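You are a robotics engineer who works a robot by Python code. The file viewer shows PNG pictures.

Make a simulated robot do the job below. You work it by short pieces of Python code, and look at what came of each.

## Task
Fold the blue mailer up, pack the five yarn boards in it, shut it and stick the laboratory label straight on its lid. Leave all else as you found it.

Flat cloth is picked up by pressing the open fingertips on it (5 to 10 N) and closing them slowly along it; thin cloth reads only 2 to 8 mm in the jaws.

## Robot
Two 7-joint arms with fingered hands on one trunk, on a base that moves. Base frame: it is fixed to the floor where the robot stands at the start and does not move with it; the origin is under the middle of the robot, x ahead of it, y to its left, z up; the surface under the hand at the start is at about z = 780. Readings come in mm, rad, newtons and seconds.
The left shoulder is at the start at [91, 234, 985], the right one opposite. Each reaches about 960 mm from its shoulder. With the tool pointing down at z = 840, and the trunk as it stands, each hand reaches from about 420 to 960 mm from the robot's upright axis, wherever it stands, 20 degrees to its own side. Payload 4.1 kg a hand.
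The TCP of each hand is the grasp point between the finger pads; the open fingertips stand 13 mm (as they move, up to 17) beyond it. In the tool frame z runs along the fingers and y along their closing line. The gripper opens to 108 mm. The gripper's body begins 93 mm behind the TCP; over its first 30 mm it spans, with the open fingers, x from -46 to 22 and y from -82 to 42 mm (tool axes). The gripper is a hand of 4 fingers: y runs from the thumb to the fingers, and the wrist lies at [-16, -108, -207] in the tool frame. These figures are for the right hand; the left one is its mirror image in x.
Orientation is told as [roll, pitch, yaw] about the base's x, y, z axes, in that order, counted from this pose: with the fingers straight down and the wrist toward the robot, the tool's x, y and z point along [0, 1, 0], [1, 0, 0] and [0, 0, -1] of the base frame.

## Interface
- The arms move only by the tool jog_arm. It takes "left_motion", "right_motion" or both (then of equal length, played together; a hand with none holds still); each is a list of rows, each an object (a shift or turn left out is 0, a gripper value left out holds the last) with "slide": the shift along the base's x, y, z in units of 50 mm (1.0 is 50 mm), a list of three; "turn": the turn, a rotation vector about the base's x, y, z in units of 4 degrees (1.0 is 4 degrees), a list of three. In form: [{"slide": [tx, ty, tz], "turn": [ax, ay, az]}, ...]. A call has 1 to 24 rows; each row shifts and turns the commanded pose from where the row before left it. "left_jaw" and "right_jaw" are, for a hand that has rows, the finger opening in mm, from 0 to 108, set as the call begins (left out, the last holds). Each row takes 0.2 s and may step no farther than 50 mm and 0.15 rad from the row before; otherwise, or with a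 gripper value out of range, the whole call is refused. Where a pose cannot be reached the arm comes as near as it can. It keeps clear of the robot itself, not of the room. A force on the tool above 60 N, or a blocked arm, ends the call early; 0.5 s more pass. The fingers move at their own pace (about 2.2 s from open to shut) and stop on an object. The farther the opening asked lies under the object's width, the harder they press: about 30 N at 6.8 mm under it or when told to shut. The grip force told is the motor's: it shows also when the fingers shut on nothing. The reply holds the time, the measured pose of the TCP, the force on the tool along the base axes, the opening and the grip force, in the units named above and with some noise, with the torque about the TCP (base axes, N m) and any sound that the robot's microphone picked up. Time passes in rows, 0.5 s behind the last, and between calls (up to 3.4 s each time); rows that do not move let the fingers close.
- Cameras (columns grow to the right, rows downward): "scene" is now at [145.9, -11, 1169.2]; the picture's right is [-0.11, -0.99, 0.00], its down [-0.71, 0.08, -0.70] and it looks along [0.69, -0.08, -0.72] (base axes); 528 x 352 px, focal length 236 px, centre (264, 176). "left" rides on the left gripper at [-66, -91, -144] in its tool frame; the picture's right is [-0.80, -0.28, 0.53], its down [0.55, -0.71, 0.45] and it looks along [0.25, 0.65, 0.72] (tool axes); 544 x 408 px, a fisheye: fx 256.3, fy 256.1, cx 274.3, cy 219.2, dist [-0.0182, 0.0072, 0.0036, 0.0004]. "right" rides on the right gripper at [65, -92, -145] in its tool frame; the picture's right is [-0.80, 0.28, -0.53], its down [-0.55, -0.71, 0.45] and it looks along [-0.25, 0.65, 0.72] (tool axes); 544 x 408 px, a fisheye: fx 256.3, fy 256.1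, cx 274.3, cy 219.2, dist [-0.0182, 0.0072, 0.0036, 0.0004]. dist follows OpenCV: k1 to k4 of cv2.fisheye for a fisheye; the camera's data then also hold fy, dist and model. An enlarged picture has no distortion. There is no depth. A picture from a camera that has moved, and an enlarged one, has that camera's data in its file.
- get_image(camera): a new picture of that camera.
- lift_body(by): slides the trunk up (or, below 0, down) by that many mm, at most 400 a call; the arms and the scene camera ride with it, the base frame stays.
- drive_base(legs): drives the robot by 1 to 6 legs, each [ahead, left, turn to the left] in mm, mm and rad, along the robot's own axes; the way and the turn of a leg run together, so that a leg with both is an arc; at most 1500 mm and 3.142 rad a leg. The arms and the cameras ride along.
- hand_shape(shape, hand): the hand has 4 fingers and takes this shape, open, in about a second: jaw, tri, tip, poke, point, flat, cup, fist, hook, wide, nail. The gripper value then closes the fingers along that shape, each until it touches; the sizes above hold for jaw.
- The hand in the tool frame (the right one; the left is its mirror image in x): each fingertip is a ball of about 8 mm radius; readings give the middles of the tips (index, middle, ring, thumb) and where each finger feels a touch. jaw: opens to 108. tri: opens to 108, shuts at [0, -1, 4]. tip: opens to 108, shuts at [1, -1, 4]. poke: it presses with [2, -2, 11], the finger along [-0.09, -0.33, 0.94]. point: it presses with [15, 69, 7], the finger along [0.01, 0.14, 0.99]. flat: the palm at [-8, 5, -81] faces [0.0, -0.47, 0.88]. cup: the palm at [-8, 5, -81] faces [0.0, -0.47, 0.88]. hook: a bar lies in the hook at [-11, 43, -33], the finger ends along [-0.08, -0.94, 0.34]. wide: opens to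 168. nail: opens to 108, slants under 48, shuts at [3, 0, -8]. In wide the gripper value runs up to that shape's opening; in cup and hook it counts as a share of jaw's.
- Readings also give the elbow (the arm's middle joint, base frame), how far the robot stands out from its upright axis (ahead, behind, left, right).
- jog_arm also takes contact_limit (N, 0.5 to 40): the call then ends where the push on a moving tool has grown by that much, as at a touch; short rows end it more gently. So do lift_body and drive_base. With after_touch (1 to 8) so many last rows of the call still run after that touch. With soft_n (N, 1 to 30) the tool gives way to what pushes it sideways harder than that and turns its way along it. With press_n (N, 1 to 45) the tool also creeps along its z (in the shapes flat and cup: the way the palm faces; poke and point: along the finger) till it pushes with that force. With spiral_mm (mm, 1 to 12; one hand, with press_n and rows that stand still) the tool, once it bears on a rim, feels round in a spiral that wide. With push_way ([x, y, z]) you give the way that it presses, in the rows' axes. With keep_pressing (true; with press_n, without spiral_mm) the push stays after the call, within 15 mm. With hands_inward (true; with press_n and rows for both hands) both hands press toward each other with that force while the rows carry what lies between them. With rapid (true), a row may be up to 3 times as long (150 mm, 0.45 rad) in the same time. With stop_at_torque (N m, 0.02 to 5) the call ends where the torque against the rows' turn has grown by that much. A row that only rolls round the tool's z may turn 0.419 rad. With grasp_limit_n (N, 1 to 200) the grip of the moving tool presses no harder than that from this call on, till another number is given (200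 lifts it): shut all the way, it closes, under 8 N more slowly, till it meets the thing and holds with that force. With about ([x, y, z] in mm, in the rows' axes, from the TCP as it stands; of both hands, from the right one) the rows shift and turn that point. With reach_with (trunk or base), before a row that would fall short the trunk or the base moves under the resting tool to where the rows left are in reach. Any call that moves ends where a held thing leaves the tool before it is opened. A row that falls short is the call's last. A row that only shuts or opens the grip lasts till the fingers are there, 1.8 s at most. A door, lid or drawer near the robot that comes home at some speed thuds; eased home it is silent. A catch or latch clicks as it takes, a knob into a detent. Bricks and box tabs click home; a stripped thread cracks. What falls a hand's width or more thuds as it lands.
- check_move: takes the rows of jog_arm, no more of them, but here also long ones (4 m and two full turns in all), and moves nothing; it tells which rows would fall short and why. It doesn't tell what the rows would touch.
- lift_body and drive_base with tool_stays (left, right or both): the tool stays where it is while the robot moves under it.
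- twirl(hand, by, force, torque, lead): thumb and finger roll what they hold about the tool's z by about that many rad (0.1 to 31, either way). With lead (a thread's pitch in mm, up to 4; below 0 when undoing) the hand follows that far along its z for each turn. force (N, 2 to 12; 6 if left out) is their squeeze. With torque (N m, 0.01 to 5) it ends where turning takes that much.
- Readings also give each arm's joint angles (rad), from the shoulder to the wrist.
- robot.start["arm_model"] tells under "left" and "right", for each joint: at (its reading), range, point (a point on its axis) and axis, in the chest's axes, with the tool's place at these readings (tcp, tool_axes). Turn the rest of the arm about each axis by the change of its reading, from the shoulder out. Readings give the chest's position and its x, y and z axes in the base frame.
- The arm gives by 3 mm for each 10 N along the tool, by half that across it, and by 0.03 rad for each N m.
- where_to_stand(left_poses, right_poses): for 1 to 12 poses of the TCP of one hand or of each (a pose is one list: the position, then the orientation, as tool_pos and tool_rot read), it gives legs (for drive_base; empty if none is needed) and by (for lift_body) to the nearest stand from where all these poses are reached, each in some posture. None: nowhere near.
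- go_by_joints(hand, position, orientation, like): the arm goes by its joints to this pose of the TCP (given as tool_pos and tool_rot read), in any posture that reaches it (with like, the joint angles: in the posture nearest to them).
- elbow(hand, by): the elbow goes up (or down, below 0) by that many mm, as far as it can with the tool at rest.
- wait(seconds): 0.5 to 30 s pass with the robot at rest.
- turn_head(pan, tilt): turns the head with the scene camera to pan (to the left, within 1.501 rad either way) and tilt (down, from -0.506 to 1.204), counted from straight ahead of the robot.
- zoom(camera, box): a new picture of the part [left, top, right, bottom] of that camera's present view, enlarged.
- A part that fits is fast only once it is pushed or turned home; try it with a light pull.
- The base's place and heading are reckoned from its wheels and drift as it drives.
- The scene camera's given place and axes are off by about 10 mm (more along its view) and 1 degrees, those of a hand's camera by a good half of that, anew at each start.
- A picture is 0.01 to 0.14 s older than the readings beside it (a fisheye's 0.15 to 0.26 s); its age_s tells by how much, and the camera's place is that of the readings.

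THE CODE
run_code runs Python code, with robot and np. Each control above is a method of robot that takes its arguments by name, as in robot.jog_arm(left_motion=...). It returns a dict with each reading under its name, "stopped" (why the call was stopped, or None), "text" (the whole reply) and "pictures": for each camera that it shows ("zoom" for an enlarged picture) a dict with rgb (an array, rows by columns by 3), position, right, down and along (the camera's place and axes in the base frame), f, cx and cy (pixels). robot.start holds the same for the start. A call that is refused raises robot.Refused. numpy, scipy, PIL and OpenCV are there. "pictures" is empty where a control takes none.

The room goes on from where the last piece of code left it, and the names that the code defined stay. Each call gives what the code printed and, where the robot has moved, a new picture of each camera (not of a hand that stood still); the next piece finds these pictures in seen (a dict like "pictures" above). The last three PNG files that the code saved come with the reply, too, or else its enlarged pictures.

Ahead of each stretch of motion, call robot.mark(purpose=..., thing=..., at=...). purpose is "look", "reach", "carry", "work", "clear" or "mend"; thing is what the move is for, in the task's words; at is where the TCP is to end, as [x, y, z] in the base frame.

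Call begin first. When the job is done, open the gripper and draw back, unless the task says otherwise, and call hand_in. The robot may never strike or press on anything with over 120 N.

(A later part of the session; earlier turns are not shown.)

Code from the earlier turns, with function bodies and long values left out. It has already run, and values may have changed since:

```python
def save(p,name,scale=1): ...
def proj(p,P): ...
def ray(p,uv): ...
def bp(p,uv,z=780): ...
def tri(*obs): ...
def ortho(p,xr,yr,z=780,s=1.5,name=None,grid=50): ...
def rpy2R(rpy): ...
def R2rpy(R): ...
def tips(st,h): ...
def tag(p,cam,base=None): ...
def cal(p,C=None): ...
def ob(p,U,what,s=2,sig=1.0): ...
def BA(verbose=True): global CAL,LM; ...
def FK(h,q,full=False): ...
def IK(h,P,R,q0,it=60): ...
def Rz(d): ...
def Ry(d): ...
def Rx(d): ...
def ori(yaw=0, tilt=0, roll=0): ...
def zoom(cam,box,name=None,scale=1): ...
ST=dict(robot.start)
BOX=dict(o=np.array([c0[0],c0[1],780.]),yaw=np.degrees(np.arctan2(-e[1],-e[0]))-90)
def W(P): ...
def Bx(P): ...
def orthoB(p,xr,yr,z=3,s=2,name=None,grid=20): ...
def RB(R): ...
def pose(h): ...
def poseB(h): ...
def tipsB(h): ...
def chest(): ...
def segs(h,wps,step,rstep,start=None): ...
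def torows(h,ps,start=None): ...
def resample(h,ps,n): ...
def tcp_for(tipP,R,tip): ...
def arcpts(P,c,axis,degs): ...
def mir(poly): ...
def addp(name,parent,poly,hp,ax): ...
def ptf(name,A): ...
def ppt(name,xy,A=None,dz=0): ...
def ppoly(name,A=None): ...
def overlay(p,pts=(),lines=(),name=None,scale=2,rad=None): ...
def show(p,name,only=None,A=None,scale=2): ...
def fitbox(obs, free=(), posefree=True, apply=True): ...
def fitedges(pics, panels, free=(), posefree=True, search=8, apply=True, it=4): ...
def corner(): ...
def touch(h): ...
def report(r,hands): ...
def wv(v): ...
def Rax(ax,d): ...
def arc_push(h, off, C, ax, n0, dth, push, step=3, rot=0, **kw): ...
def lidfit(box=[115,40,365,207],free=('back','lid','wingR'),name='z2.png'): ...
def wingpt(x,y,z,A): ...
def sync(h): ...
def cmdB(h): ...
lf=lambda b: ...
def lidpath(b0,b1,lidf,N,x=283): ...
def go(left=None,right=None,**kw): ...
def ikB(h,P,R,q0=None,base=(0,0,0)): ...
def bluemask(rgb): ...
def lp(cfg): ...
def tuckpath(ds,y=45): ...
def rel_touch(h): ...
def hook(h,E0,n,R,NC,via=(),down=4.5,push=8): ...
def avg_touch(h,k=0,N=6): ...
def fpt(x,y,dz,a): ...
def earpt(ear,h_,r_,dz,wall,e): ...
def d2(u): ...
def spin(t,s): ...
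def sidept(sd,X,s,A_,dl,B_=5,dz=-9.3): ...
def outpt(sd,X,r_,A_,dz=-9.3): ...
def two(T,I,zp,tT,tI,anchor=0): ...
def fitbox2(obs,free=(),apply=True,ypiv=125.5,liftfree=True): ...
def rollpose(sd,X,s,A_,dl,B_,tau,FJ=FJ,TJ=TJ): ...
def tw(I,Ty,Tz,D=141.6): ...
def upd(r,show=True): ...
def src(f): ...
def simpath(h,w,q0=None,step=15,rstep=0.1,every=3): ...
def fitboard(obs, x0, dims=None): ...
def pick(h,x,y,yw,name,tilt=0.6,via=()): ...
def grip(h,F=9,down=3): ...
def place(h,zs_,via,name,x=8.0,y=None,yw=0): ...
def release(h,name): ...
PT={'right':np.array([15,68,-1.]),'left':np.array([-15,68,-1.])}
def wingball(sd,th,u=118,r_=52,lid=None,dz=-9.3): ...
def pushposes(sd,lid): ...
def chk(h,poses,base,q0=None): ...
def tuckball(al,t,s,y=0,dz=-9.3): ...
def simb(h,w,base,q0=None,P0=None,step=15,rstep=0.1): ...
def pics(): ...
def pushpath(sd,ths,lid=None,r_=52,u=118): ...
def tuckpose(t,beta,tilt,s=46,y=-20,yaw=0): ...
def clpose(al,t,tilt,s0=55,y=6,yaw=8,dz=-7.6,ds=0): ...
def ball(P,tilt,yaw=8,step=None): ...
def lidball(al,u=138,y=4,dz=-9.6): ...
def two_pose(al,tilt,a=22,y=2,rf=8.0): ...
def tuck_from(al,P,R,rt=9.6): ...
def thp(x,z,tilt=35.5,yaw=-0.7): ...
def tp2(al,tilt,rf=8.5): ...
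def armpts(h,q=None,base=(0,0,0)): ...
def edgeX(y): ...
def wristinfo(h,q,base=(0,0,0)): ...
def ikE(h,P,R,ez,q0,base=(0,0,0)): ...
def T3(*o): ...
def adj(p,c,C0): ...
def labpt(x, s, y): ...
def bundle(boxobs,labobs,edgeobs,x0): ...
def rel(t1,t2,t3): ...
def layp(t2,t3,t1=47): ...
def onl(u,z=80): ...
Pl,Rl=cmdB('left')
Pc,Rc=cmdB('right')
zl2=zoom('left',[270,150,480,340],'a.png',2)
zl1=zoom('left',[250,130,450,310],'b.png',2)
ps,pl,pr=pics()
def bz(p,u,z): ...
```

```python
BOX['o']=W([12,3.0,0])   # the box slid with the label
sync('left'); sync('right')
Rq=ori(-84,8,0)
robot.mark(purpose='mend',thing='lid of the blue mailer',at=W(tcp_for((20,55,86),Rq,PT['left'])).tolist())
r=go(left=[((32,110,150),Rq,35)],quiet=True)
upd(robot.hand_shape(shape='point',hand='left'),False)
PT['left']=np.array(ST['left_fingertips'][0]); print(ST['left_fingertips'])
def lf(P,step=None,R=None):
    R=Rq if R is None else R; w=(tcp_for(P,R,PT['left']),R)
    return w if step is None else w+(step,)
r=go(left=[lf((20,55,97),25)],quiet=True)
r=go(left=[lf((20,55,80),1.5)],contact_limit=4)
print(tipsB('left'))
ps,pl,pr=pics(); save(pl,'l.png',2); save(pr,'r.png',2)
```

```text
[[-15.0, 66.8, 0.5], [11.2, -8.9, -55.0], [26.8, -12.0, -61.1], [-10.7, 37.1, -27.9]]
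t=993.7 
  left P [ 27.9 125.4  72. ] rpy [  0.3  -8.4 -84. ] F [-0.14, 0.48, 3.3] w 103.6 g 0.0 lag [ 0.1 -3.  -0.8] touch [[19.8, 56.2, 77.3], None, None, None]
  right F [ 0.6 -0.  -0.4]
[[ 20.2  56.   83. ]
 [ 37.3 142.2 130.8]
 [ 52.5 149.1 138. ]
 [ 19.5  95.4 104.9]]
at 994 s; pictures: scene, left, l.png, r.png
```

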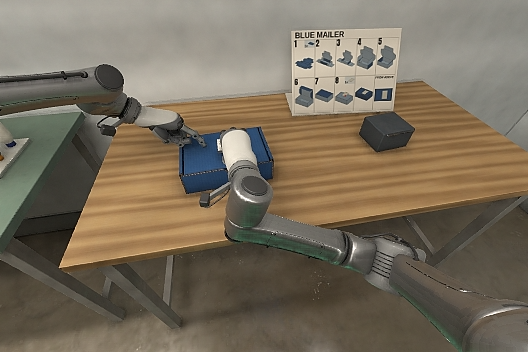

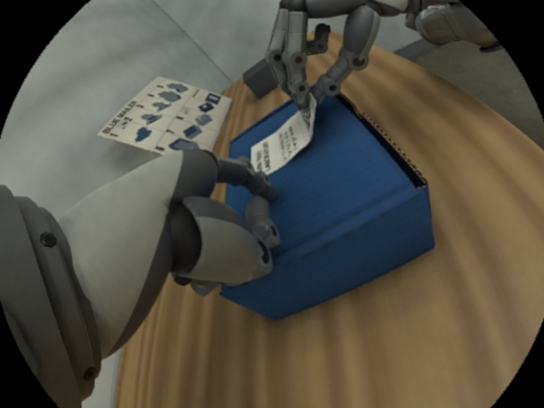

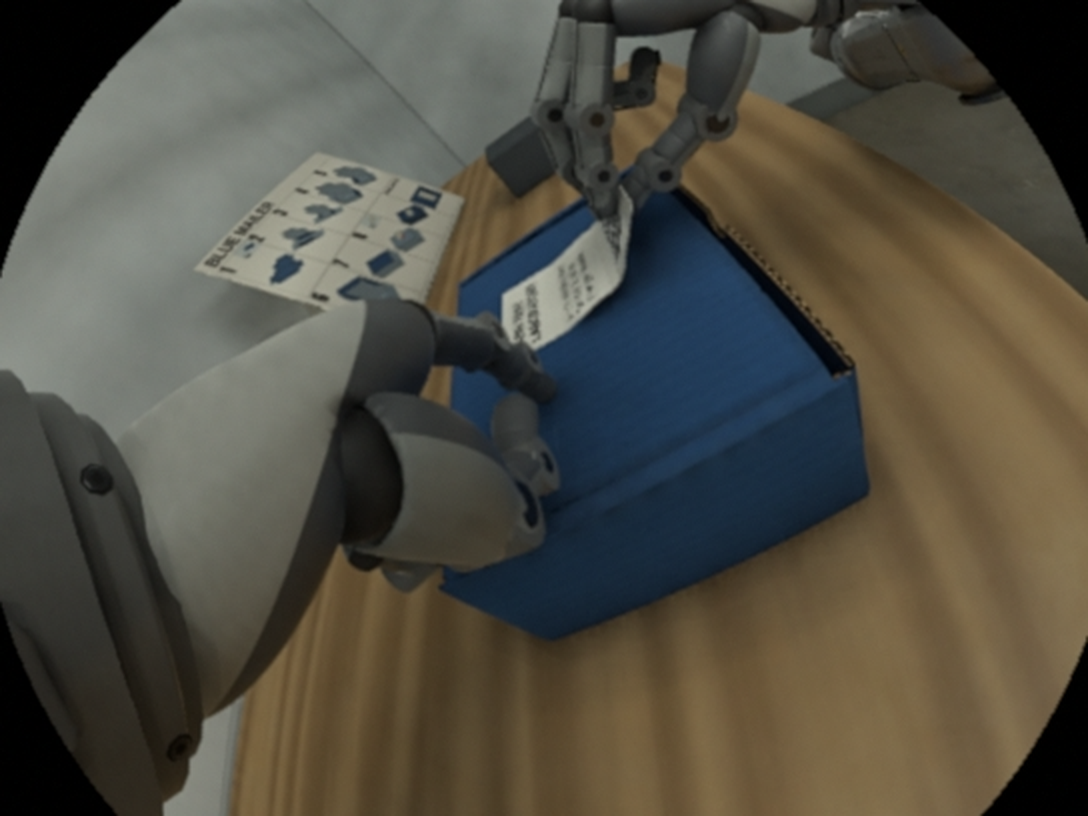

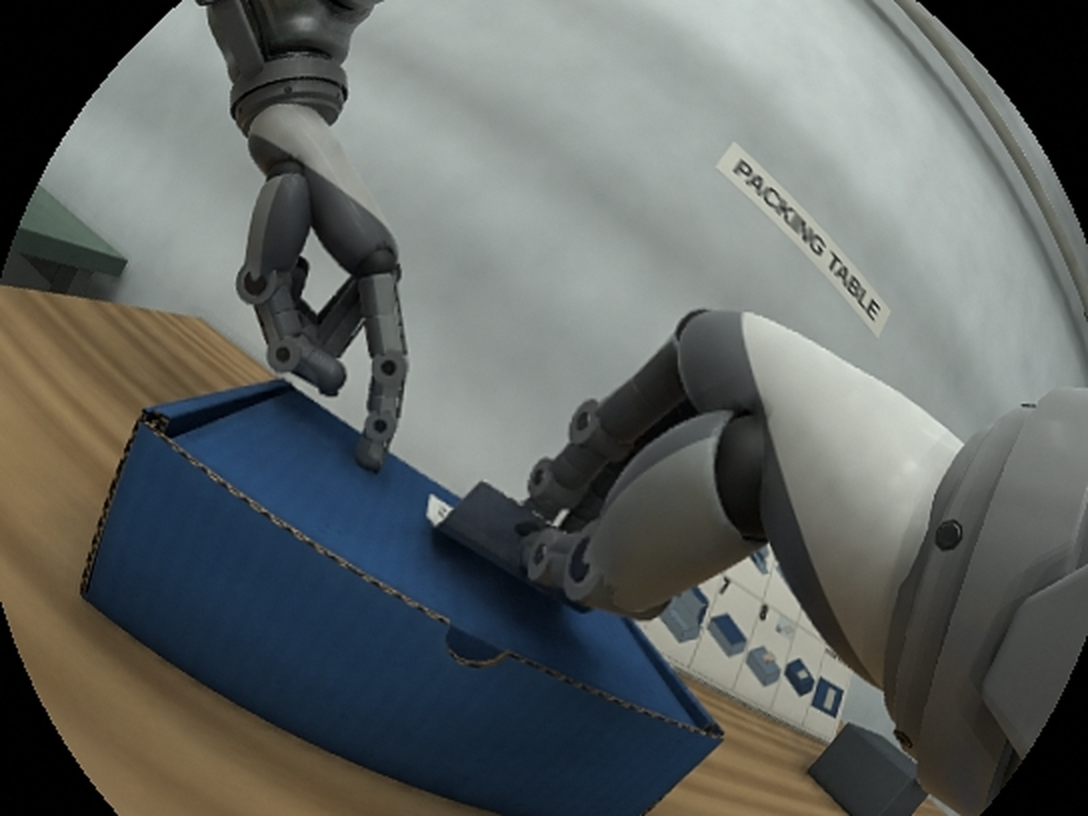

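```python
Pc,Rc=cmdB('right'); print(Pc)
y0=Pc[1]
w=[((-48,y0,125),Rc),((-43,y0,137),Rc),((-36,y0,148),Rc),((-28,y0,158),Rc),((-18,y0,169),Rc),((-6,y0+1,174),Rc)]
robot.mark(purpose='mend',thing='laboratory label',at=W(w[-1][0]).tolist())
r=go(right=w,step=5,contact_limit=6,hold=2)
zl1=zoom('left',[222,50,342,190],'a.png',2)
zr1=zoom('right',[165,225,300,360],'c.png',2)
zr2=zoom('right',[0,220,130,350],'d.png',2)
```

```text
[-50.6 -14.4 112.3]
t=998.7 
  left F [-0.5  0.1  4.6]
  right P [ -6.6 -14.9 175.6] rpy [ -0.3 -48.3  -2.5] F [-0.28, -0.0, 0.01] w 0.7 g 10.2 lag [ 0.6  1.5 -1.6] touch [[-5.6, -5.8, 171.7], [-8.3, -24.8, 170.7], None, [-7.2, -14.9, 170.8]]
at 999 s; pictures: scene, right, a.png, c.png, d.png
```

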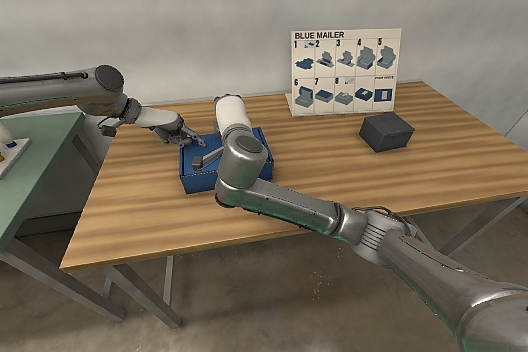

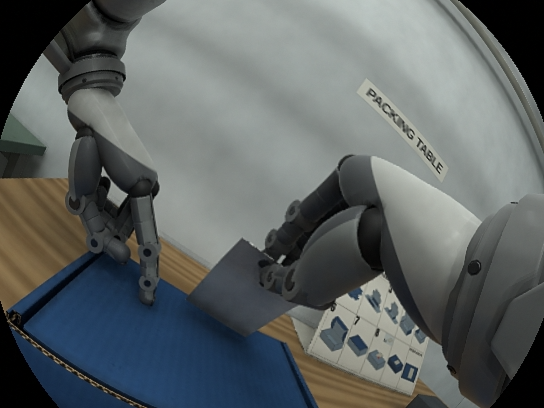

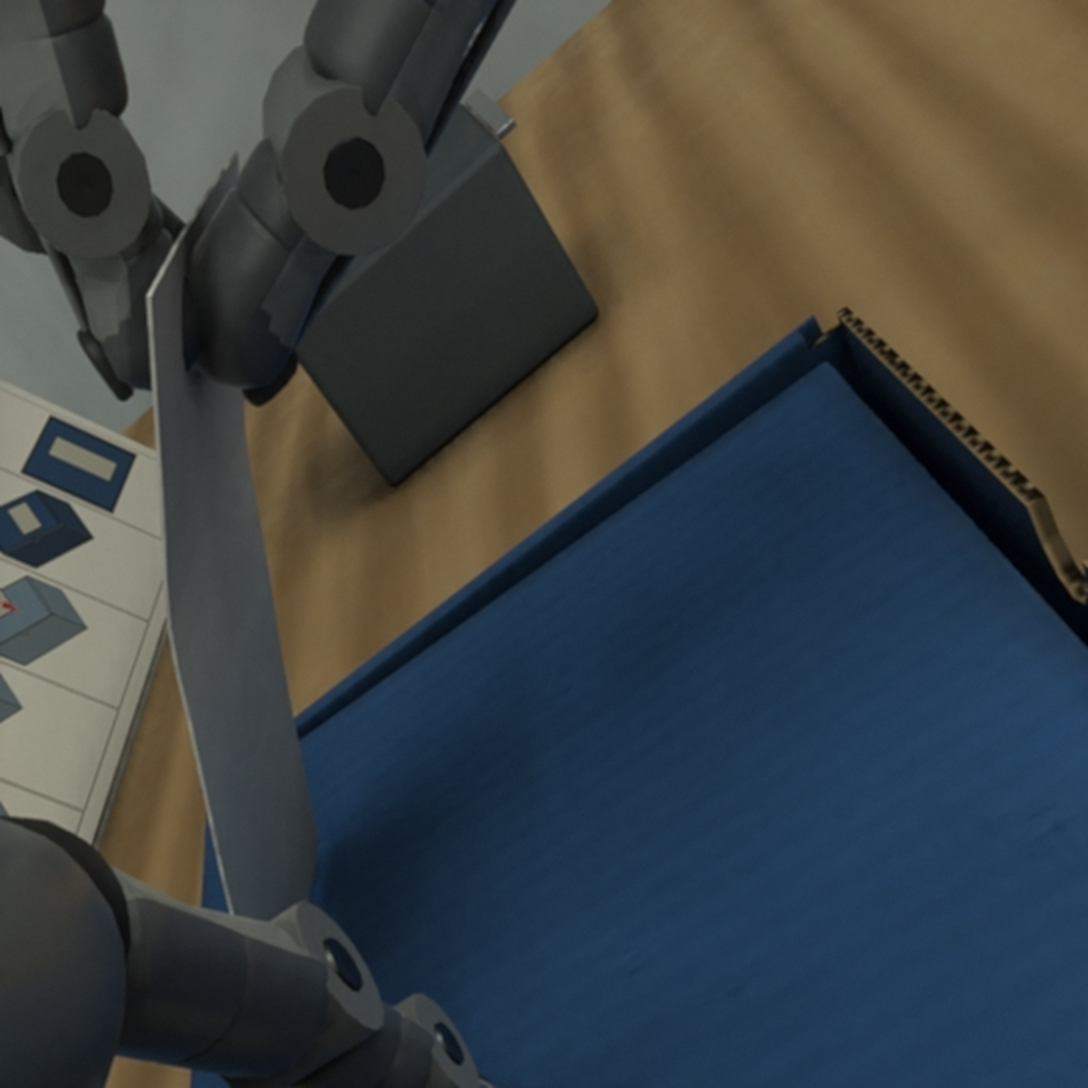

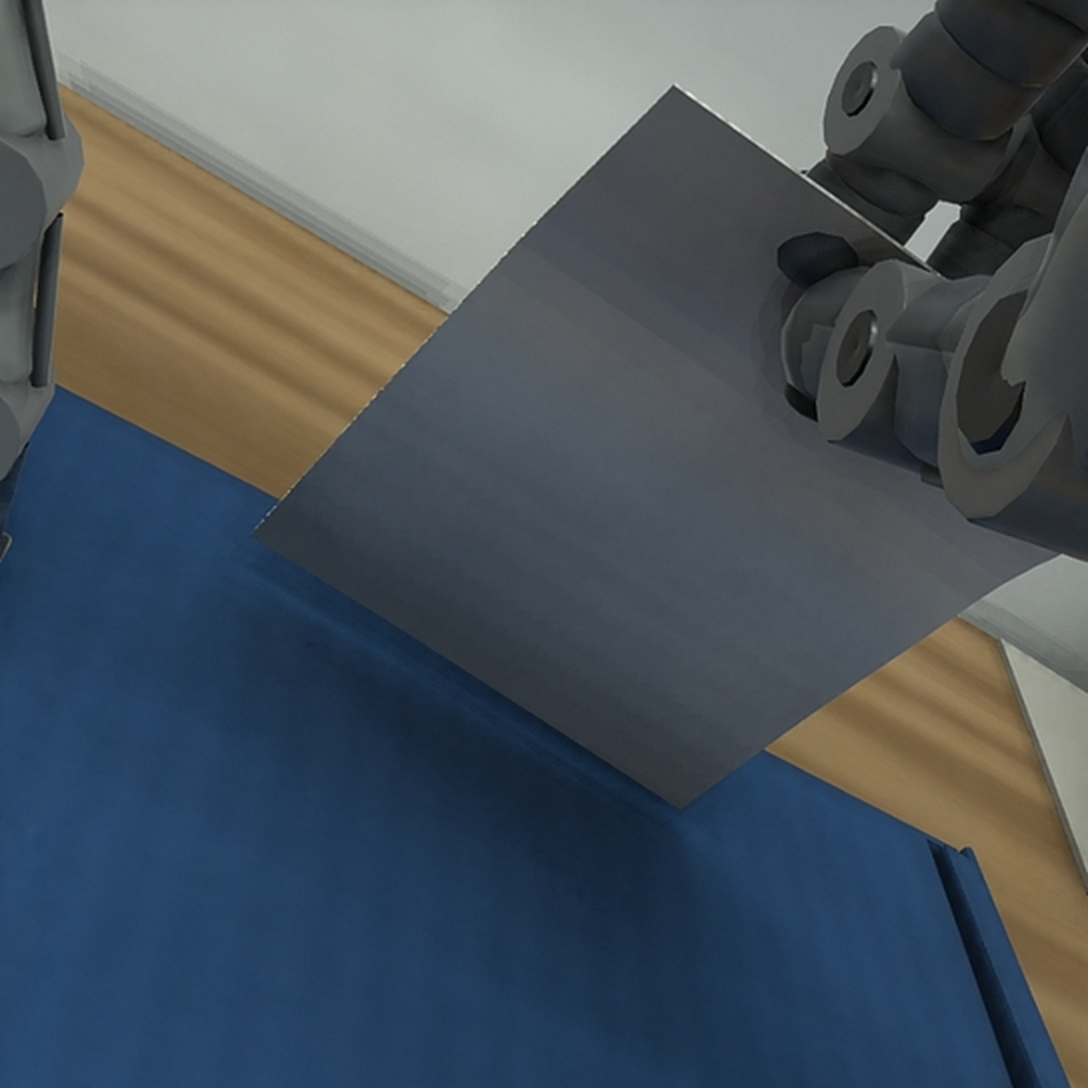

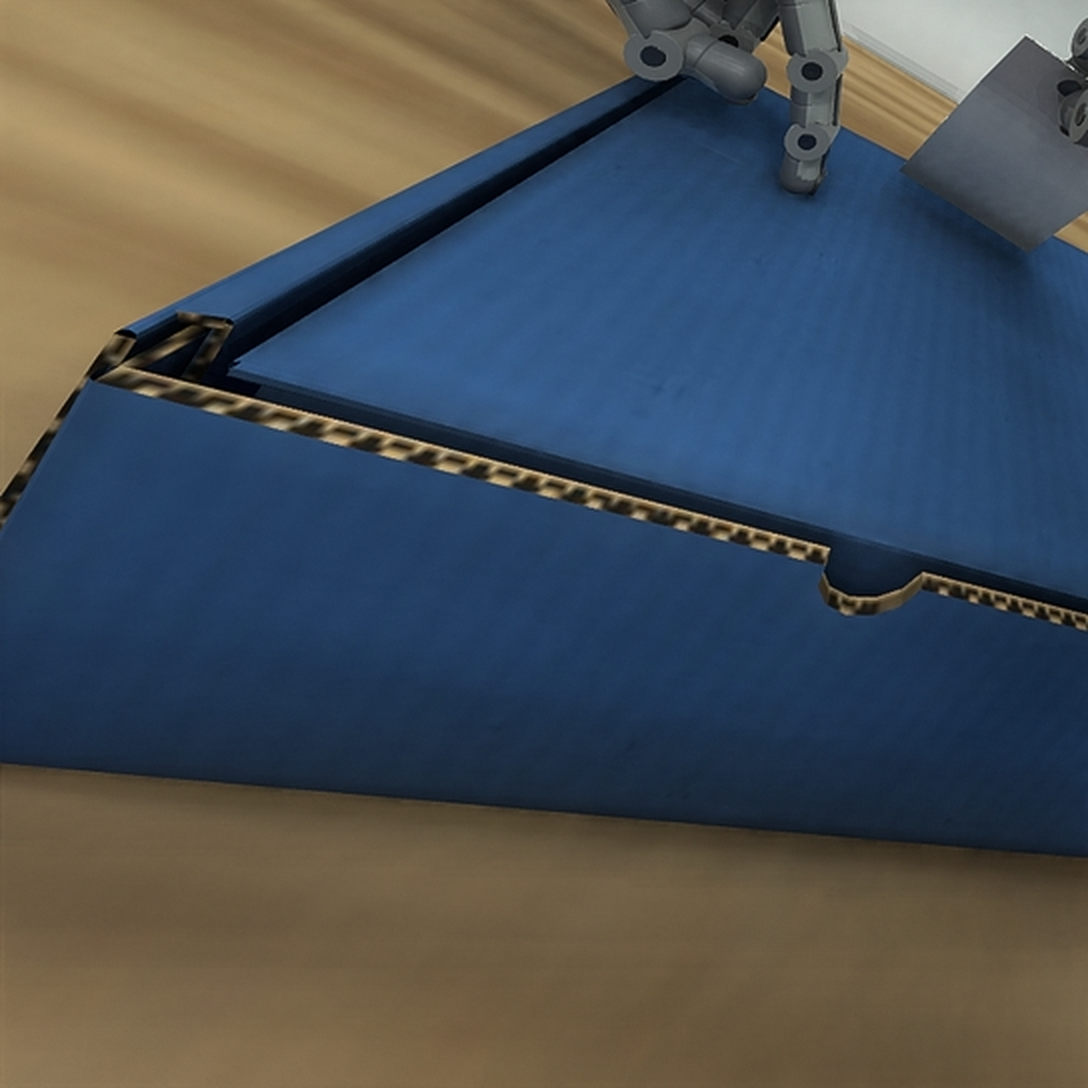

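```python
print(poseB('right'), poseB('left'))
ps,pl,pr=pics()
save(pl,'a_l.png') if False else None
```

```text
(array([ -6.6, -14.9, 175.6]), array([[ 0. ,  0.7,  0.7],
       [ 1. , -0. , -0. ],
       [-0. ,  0.7, -0.7]])) (array([ 27.6, 124.8,  74.5]), array([[ 1. ,  0.1,  0. ],
       [ 0.1, -1. , -0.2],
       [ 0. ,  0.2, -1. ]]))
at 999 s; pictures: none, as the robot has not moved
```

```python
save(ps,'s.png',2); save(pl,'l.png',2); save(pr,'r.png',2)
```

```text
at 999 s; pictures: s.png, l.png, r.png
```

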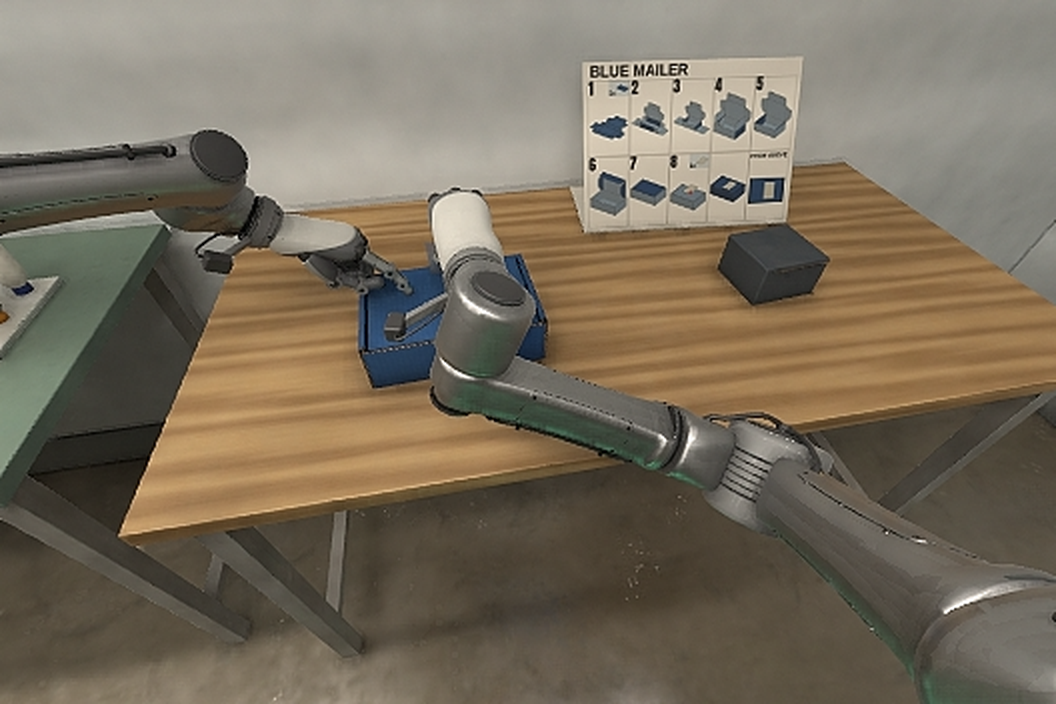

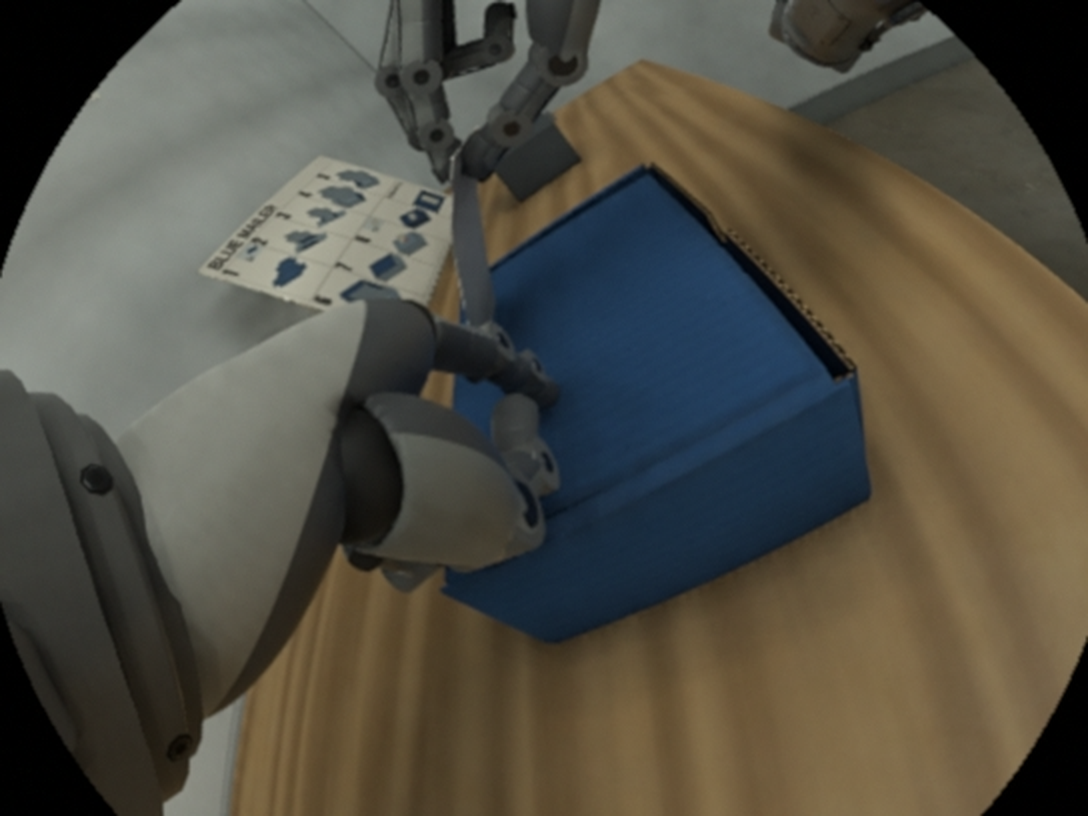

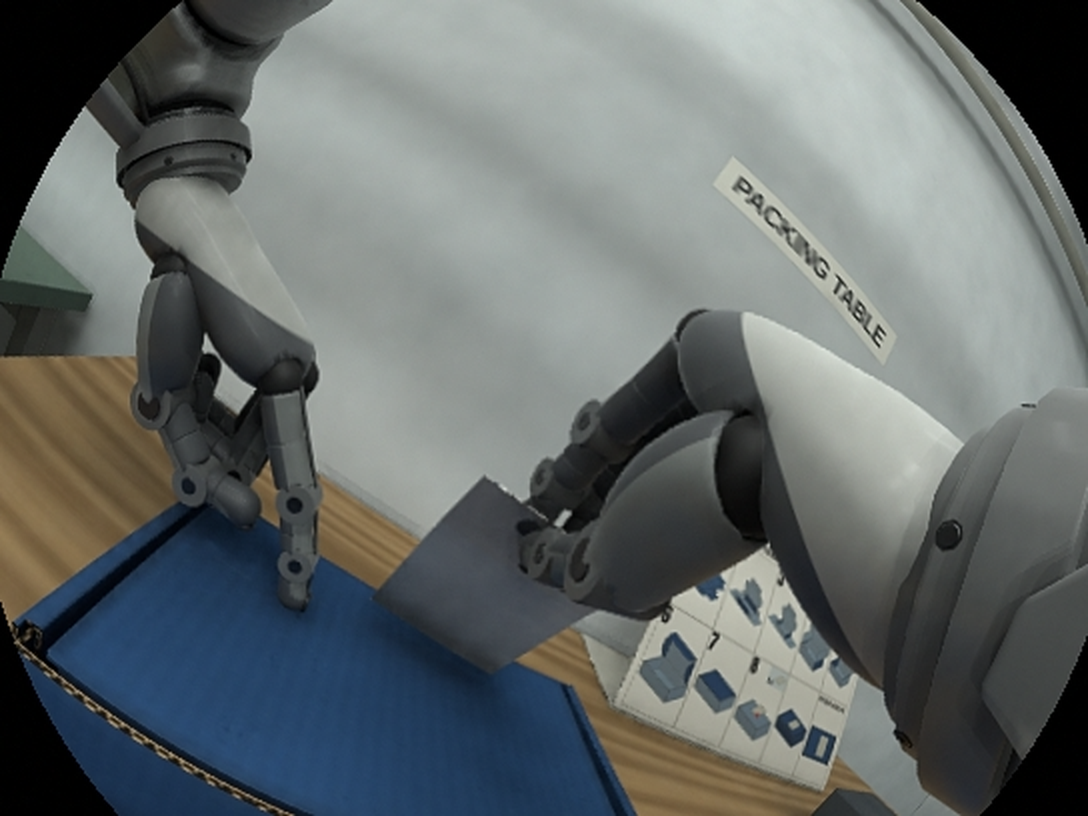

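```python
boxobs=[(zl1,(827,362),'fr'),(zl1,(842,310),'wr'),(zr1,(927,839),'br'),(zr2,(230,368),'fl'),(zr2,(91,379),'wl'),(zr2,(821,563),'nl'),(zr2,(921,585),'nr')]
labobs=[(zl1,(149,296),(0,38)),(zl1,(318,845),(114,-38)),(zr1,(675,85),(0,38)),(zr1,(252,535),(114,38)),(zr1,(681,809),(114,-38))]
edgeobs=[(zl1,(168,615),(38,38),(76,38)),(zl1,(230,912),(76,38),(114,38)),(zr1,(935,272),(0,38),(0,-38)),(zr1,(1060,555),(0,-38),(38,-38))]
v=bundle(boxobs,labobs,edgeobs,np.array([-17,-17,185,0,50,0,3,3.]))
save(zl1,'zl1.png',2); save(zr1,'zr1.png',2); save(zr2,'zr2.png',2)
```

```text
label [-12.1, -17.6, 179.3, -5.4, 49.7, 3.5, 7.9, 3.3] camL [-2.9, 4.3, -1.1, -0.1, -0.3, 1.2] camR [-2.2, -4.0, 1.9, 0.3, -0.6, 1.2] [ 76.  -88.6 114.3] rms 0.33
[-0.5, -0.1, 0.4, -0.0, -0.3, -0.3, -0.3, -0.1, 0.3, 0.0, 0.8, -0.1, -0.6, 0.6, 0.1, -0.1, -0.1, 0.2, 0.2, -0.4, 0.0, -0.0, 0.2, 0.2, 0.1, -0.0, -0.4, -0.2]
NL [ -8.6  20.1 181.6]
NR [-15.7 -55.4 177. ]
FL [55.2 19.9 87.6]
FR [ 48.1 -55.6  82.9]
at 999 s; pictures: zl1.png, zr1.png, zr2.png
```

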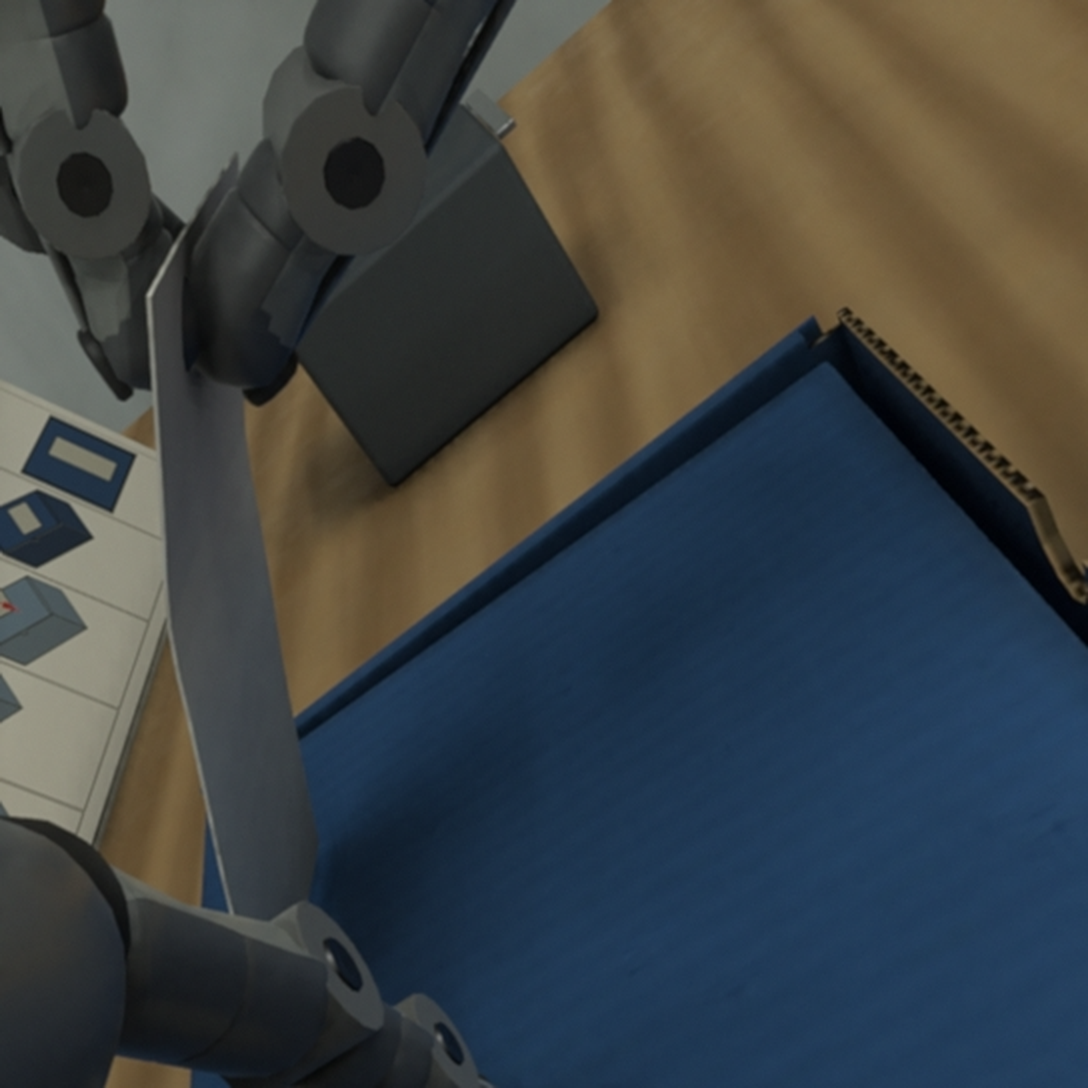

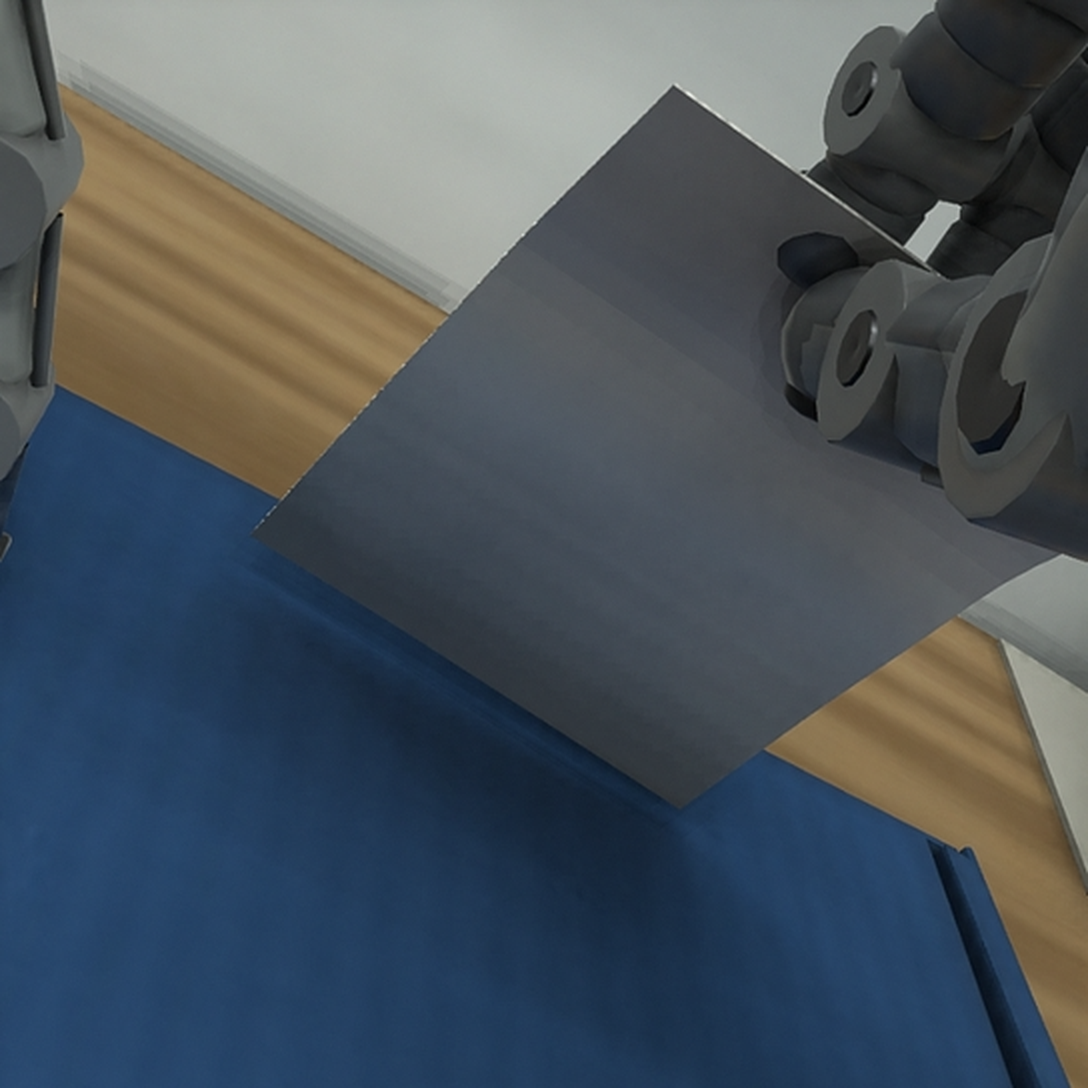

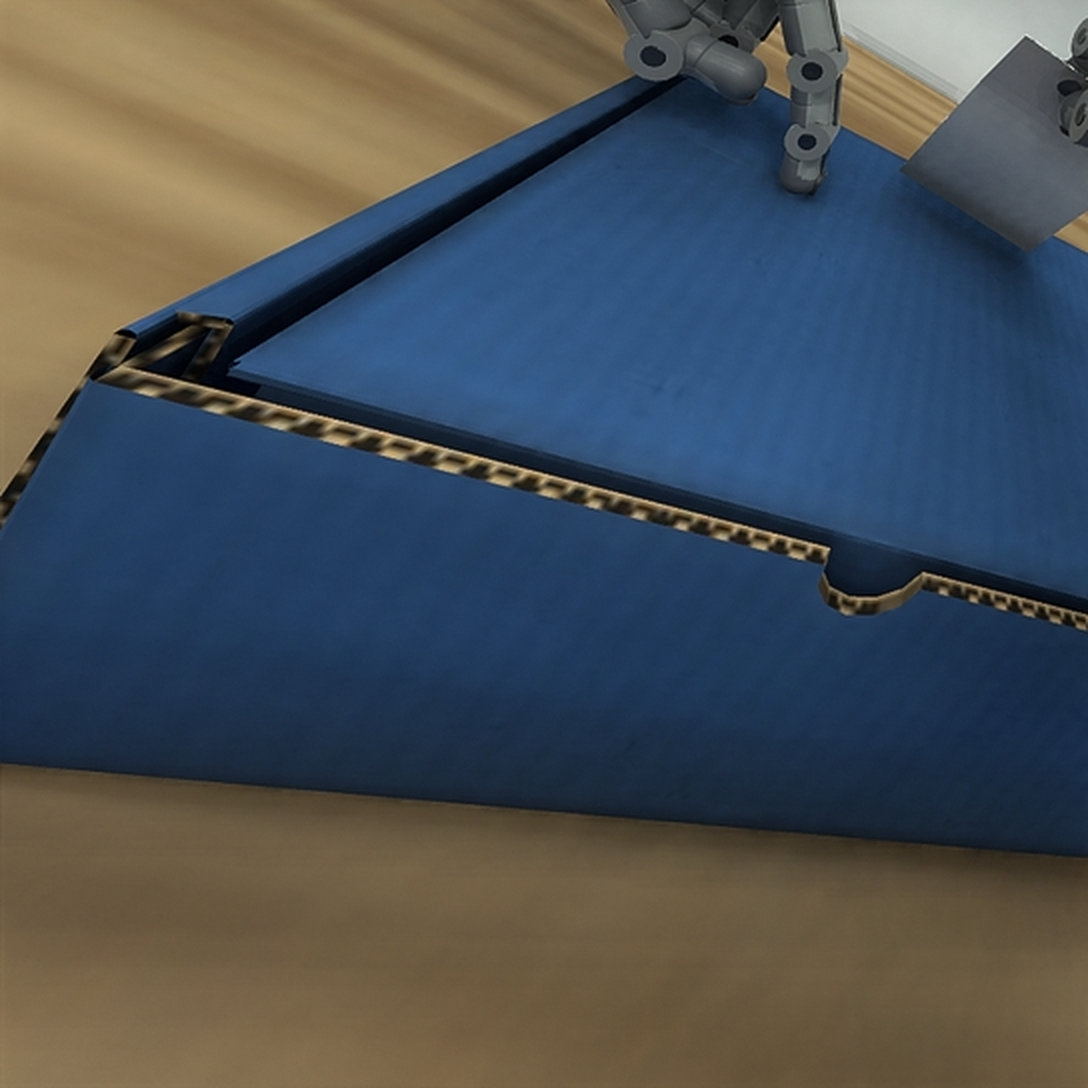

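```python
F=(labpt(v[:8],114,38)+labpt(v[:8],114,-38))/2
dR=Rx(-v[5])@Rz(-v[3])
Pc,Rc=cmdB('right')
Fn=np.array([56,-17.5,84.0])
Pn=Fn+dR@(Pc-F); Rn=dR@Rc
print(Pc,Pn,F)
```

```text
[ -6.  -13.4 174. ] [ -1.8 -13.1 172.6] [ 51.6 -17.9  85.2]
at 999 s; pictures: none, as the robot has not moved
```

```python
print(wristinfo('right',np.array(ST['right_joint angles'])))
r0=rel(v[4],v[4]+v[6],v[4]+v[6]+v[7]); T0=Pn+[0,0,-4]
def layp(t2,t3,t1=49.7):
    d=rel(t1,t2,t3)-r0; return T0+d+[0,-0.019*d[0],0]
q=simpath('right',[(Pn,Rn)]); print(wristinfo('right',q))
for a in [(52,53),(47,47),(40,36),(32,24),(24,12),(16,0)]: print(a,layp(*a).round(1))
q=simpath('right',[(Pn,Rn),(layp(16,0),Rn)]); print(wristinfo('right',q))
q=simpath('right',[(Pn,Rn),(layp(16,0),Rn),(layp(16,0)+[-40,0,10],Rn)]); print(wristinfo('right',q))
```

```text
clear 61 at [-314. -188.   93.]; wrist [-237.  -18.  234.] low end [-242.   23.  138.]
[ -2. -13. 173.] [0.74, 0.32, -0.87, 1.87, -0.45, -1.19, 1.05] dmax 0.07 err 0/0 margin 0.64(j4) elbow [-382. -284.   68.] wrist [-227.  -36.  231.]
clear 58 at [-317. -197.   88.]; wrist [-227.  -36.  231.] low end [-237.   11.  138.]
(52, 53) [ -9.1 -12.9 163.7]
(47, 47) [-14.7 -12.8 159. ]
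(40, 36) [-22.7 -12.7 150.2]
(32, 24) [-29.8 -12.5 139. ]
(24, 12) [-34.8 -12.4 126.8]
(16, 0) [-37.4 -12.4 113.9]
[ -2. -13. 173.] [0.74, 0.32, -0.87, 1.87, -0.45, -1.19, 1.05] dmax 0.07 err 0/0 margin 0.64(j4) elbow [-382. -284.   68.] wrist [-227.  -36.  231.]
[-37. -12. 114.] [0.57, 0.28, -0.88, 1.89, -0.61, -1.11, 1.05] dmax 0.04 err 0/0 margin 0.62(j4) elbow [-437. -276.   19.] wrist [-263.  -35.  173.]
clear 50 at [-273.   11.   79.]; wrist [-263.  -35.  173.] low end [-273.   11.   79.]
[ -2. -13. 173.] [0.74, 0.32, -0.87, 1.87, -0.45, -1.19, 1.05] dmax 0.07 err 0/0 margin 0.64(j4) elbow [-382. -284.   68.] wrist [-227.  -36.  231.]
[-37. -12. 114.] [0.57, 0.28, -0.88, 1.89, -0.61, -1.11, 1.05] dmax 0.04 err 0/0 margin 0.62(j4) elbow [-437. -276.   19.] wrist [-263.  -35.  173.]
[-77. -12. 124.] [0.49, 0.25, -0.88, 2.02, -0.64, -1.18, 0.95] dmax 0.04 err 0/0 margin 0.50(j4) elbow [-461. -268.    2.] wrist [-303.  -35.  183.]
clear 83 at [-313.   20.   94.]; wrist [-303.  -35.  183.] low end [-313.   20.   94.]
at 999 s; pictures: none, as the robot has not moved
```

```python
robot.mark(purpose='mend',thing='laboratory label',at=W(Pn).round().tolist())
r=go(right=[(Pn,Rn)],step=4,rstep=0.03)
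zl1=zoom('left',[200,40,370,210],'zl1.png',2)
zr1=zoom('right',[150,225,310,385],'zr1.png',2)
zr2=zoom('right',[0,230,178,408],'zr2.png',2)
```

```text
t=1000.0 
  left F [-0.2  0.1  5.1]
  right P [ -2.7 -13.4 173.7] rpy [ -4.9 -47.8   6.2] F [0.1, 0.03, -0.7] w 2.2 g 9.8 lag [ 0.9  0.3 -1.1] touch [[-2.4, -4.5, 169.3], [-3.9, -22.4, 169.9], None, [-3.6, -12.8, 169.4]]
at 1000 s; pictures: scene, right, left, zl1.png, zr1.png, zr2.png
```

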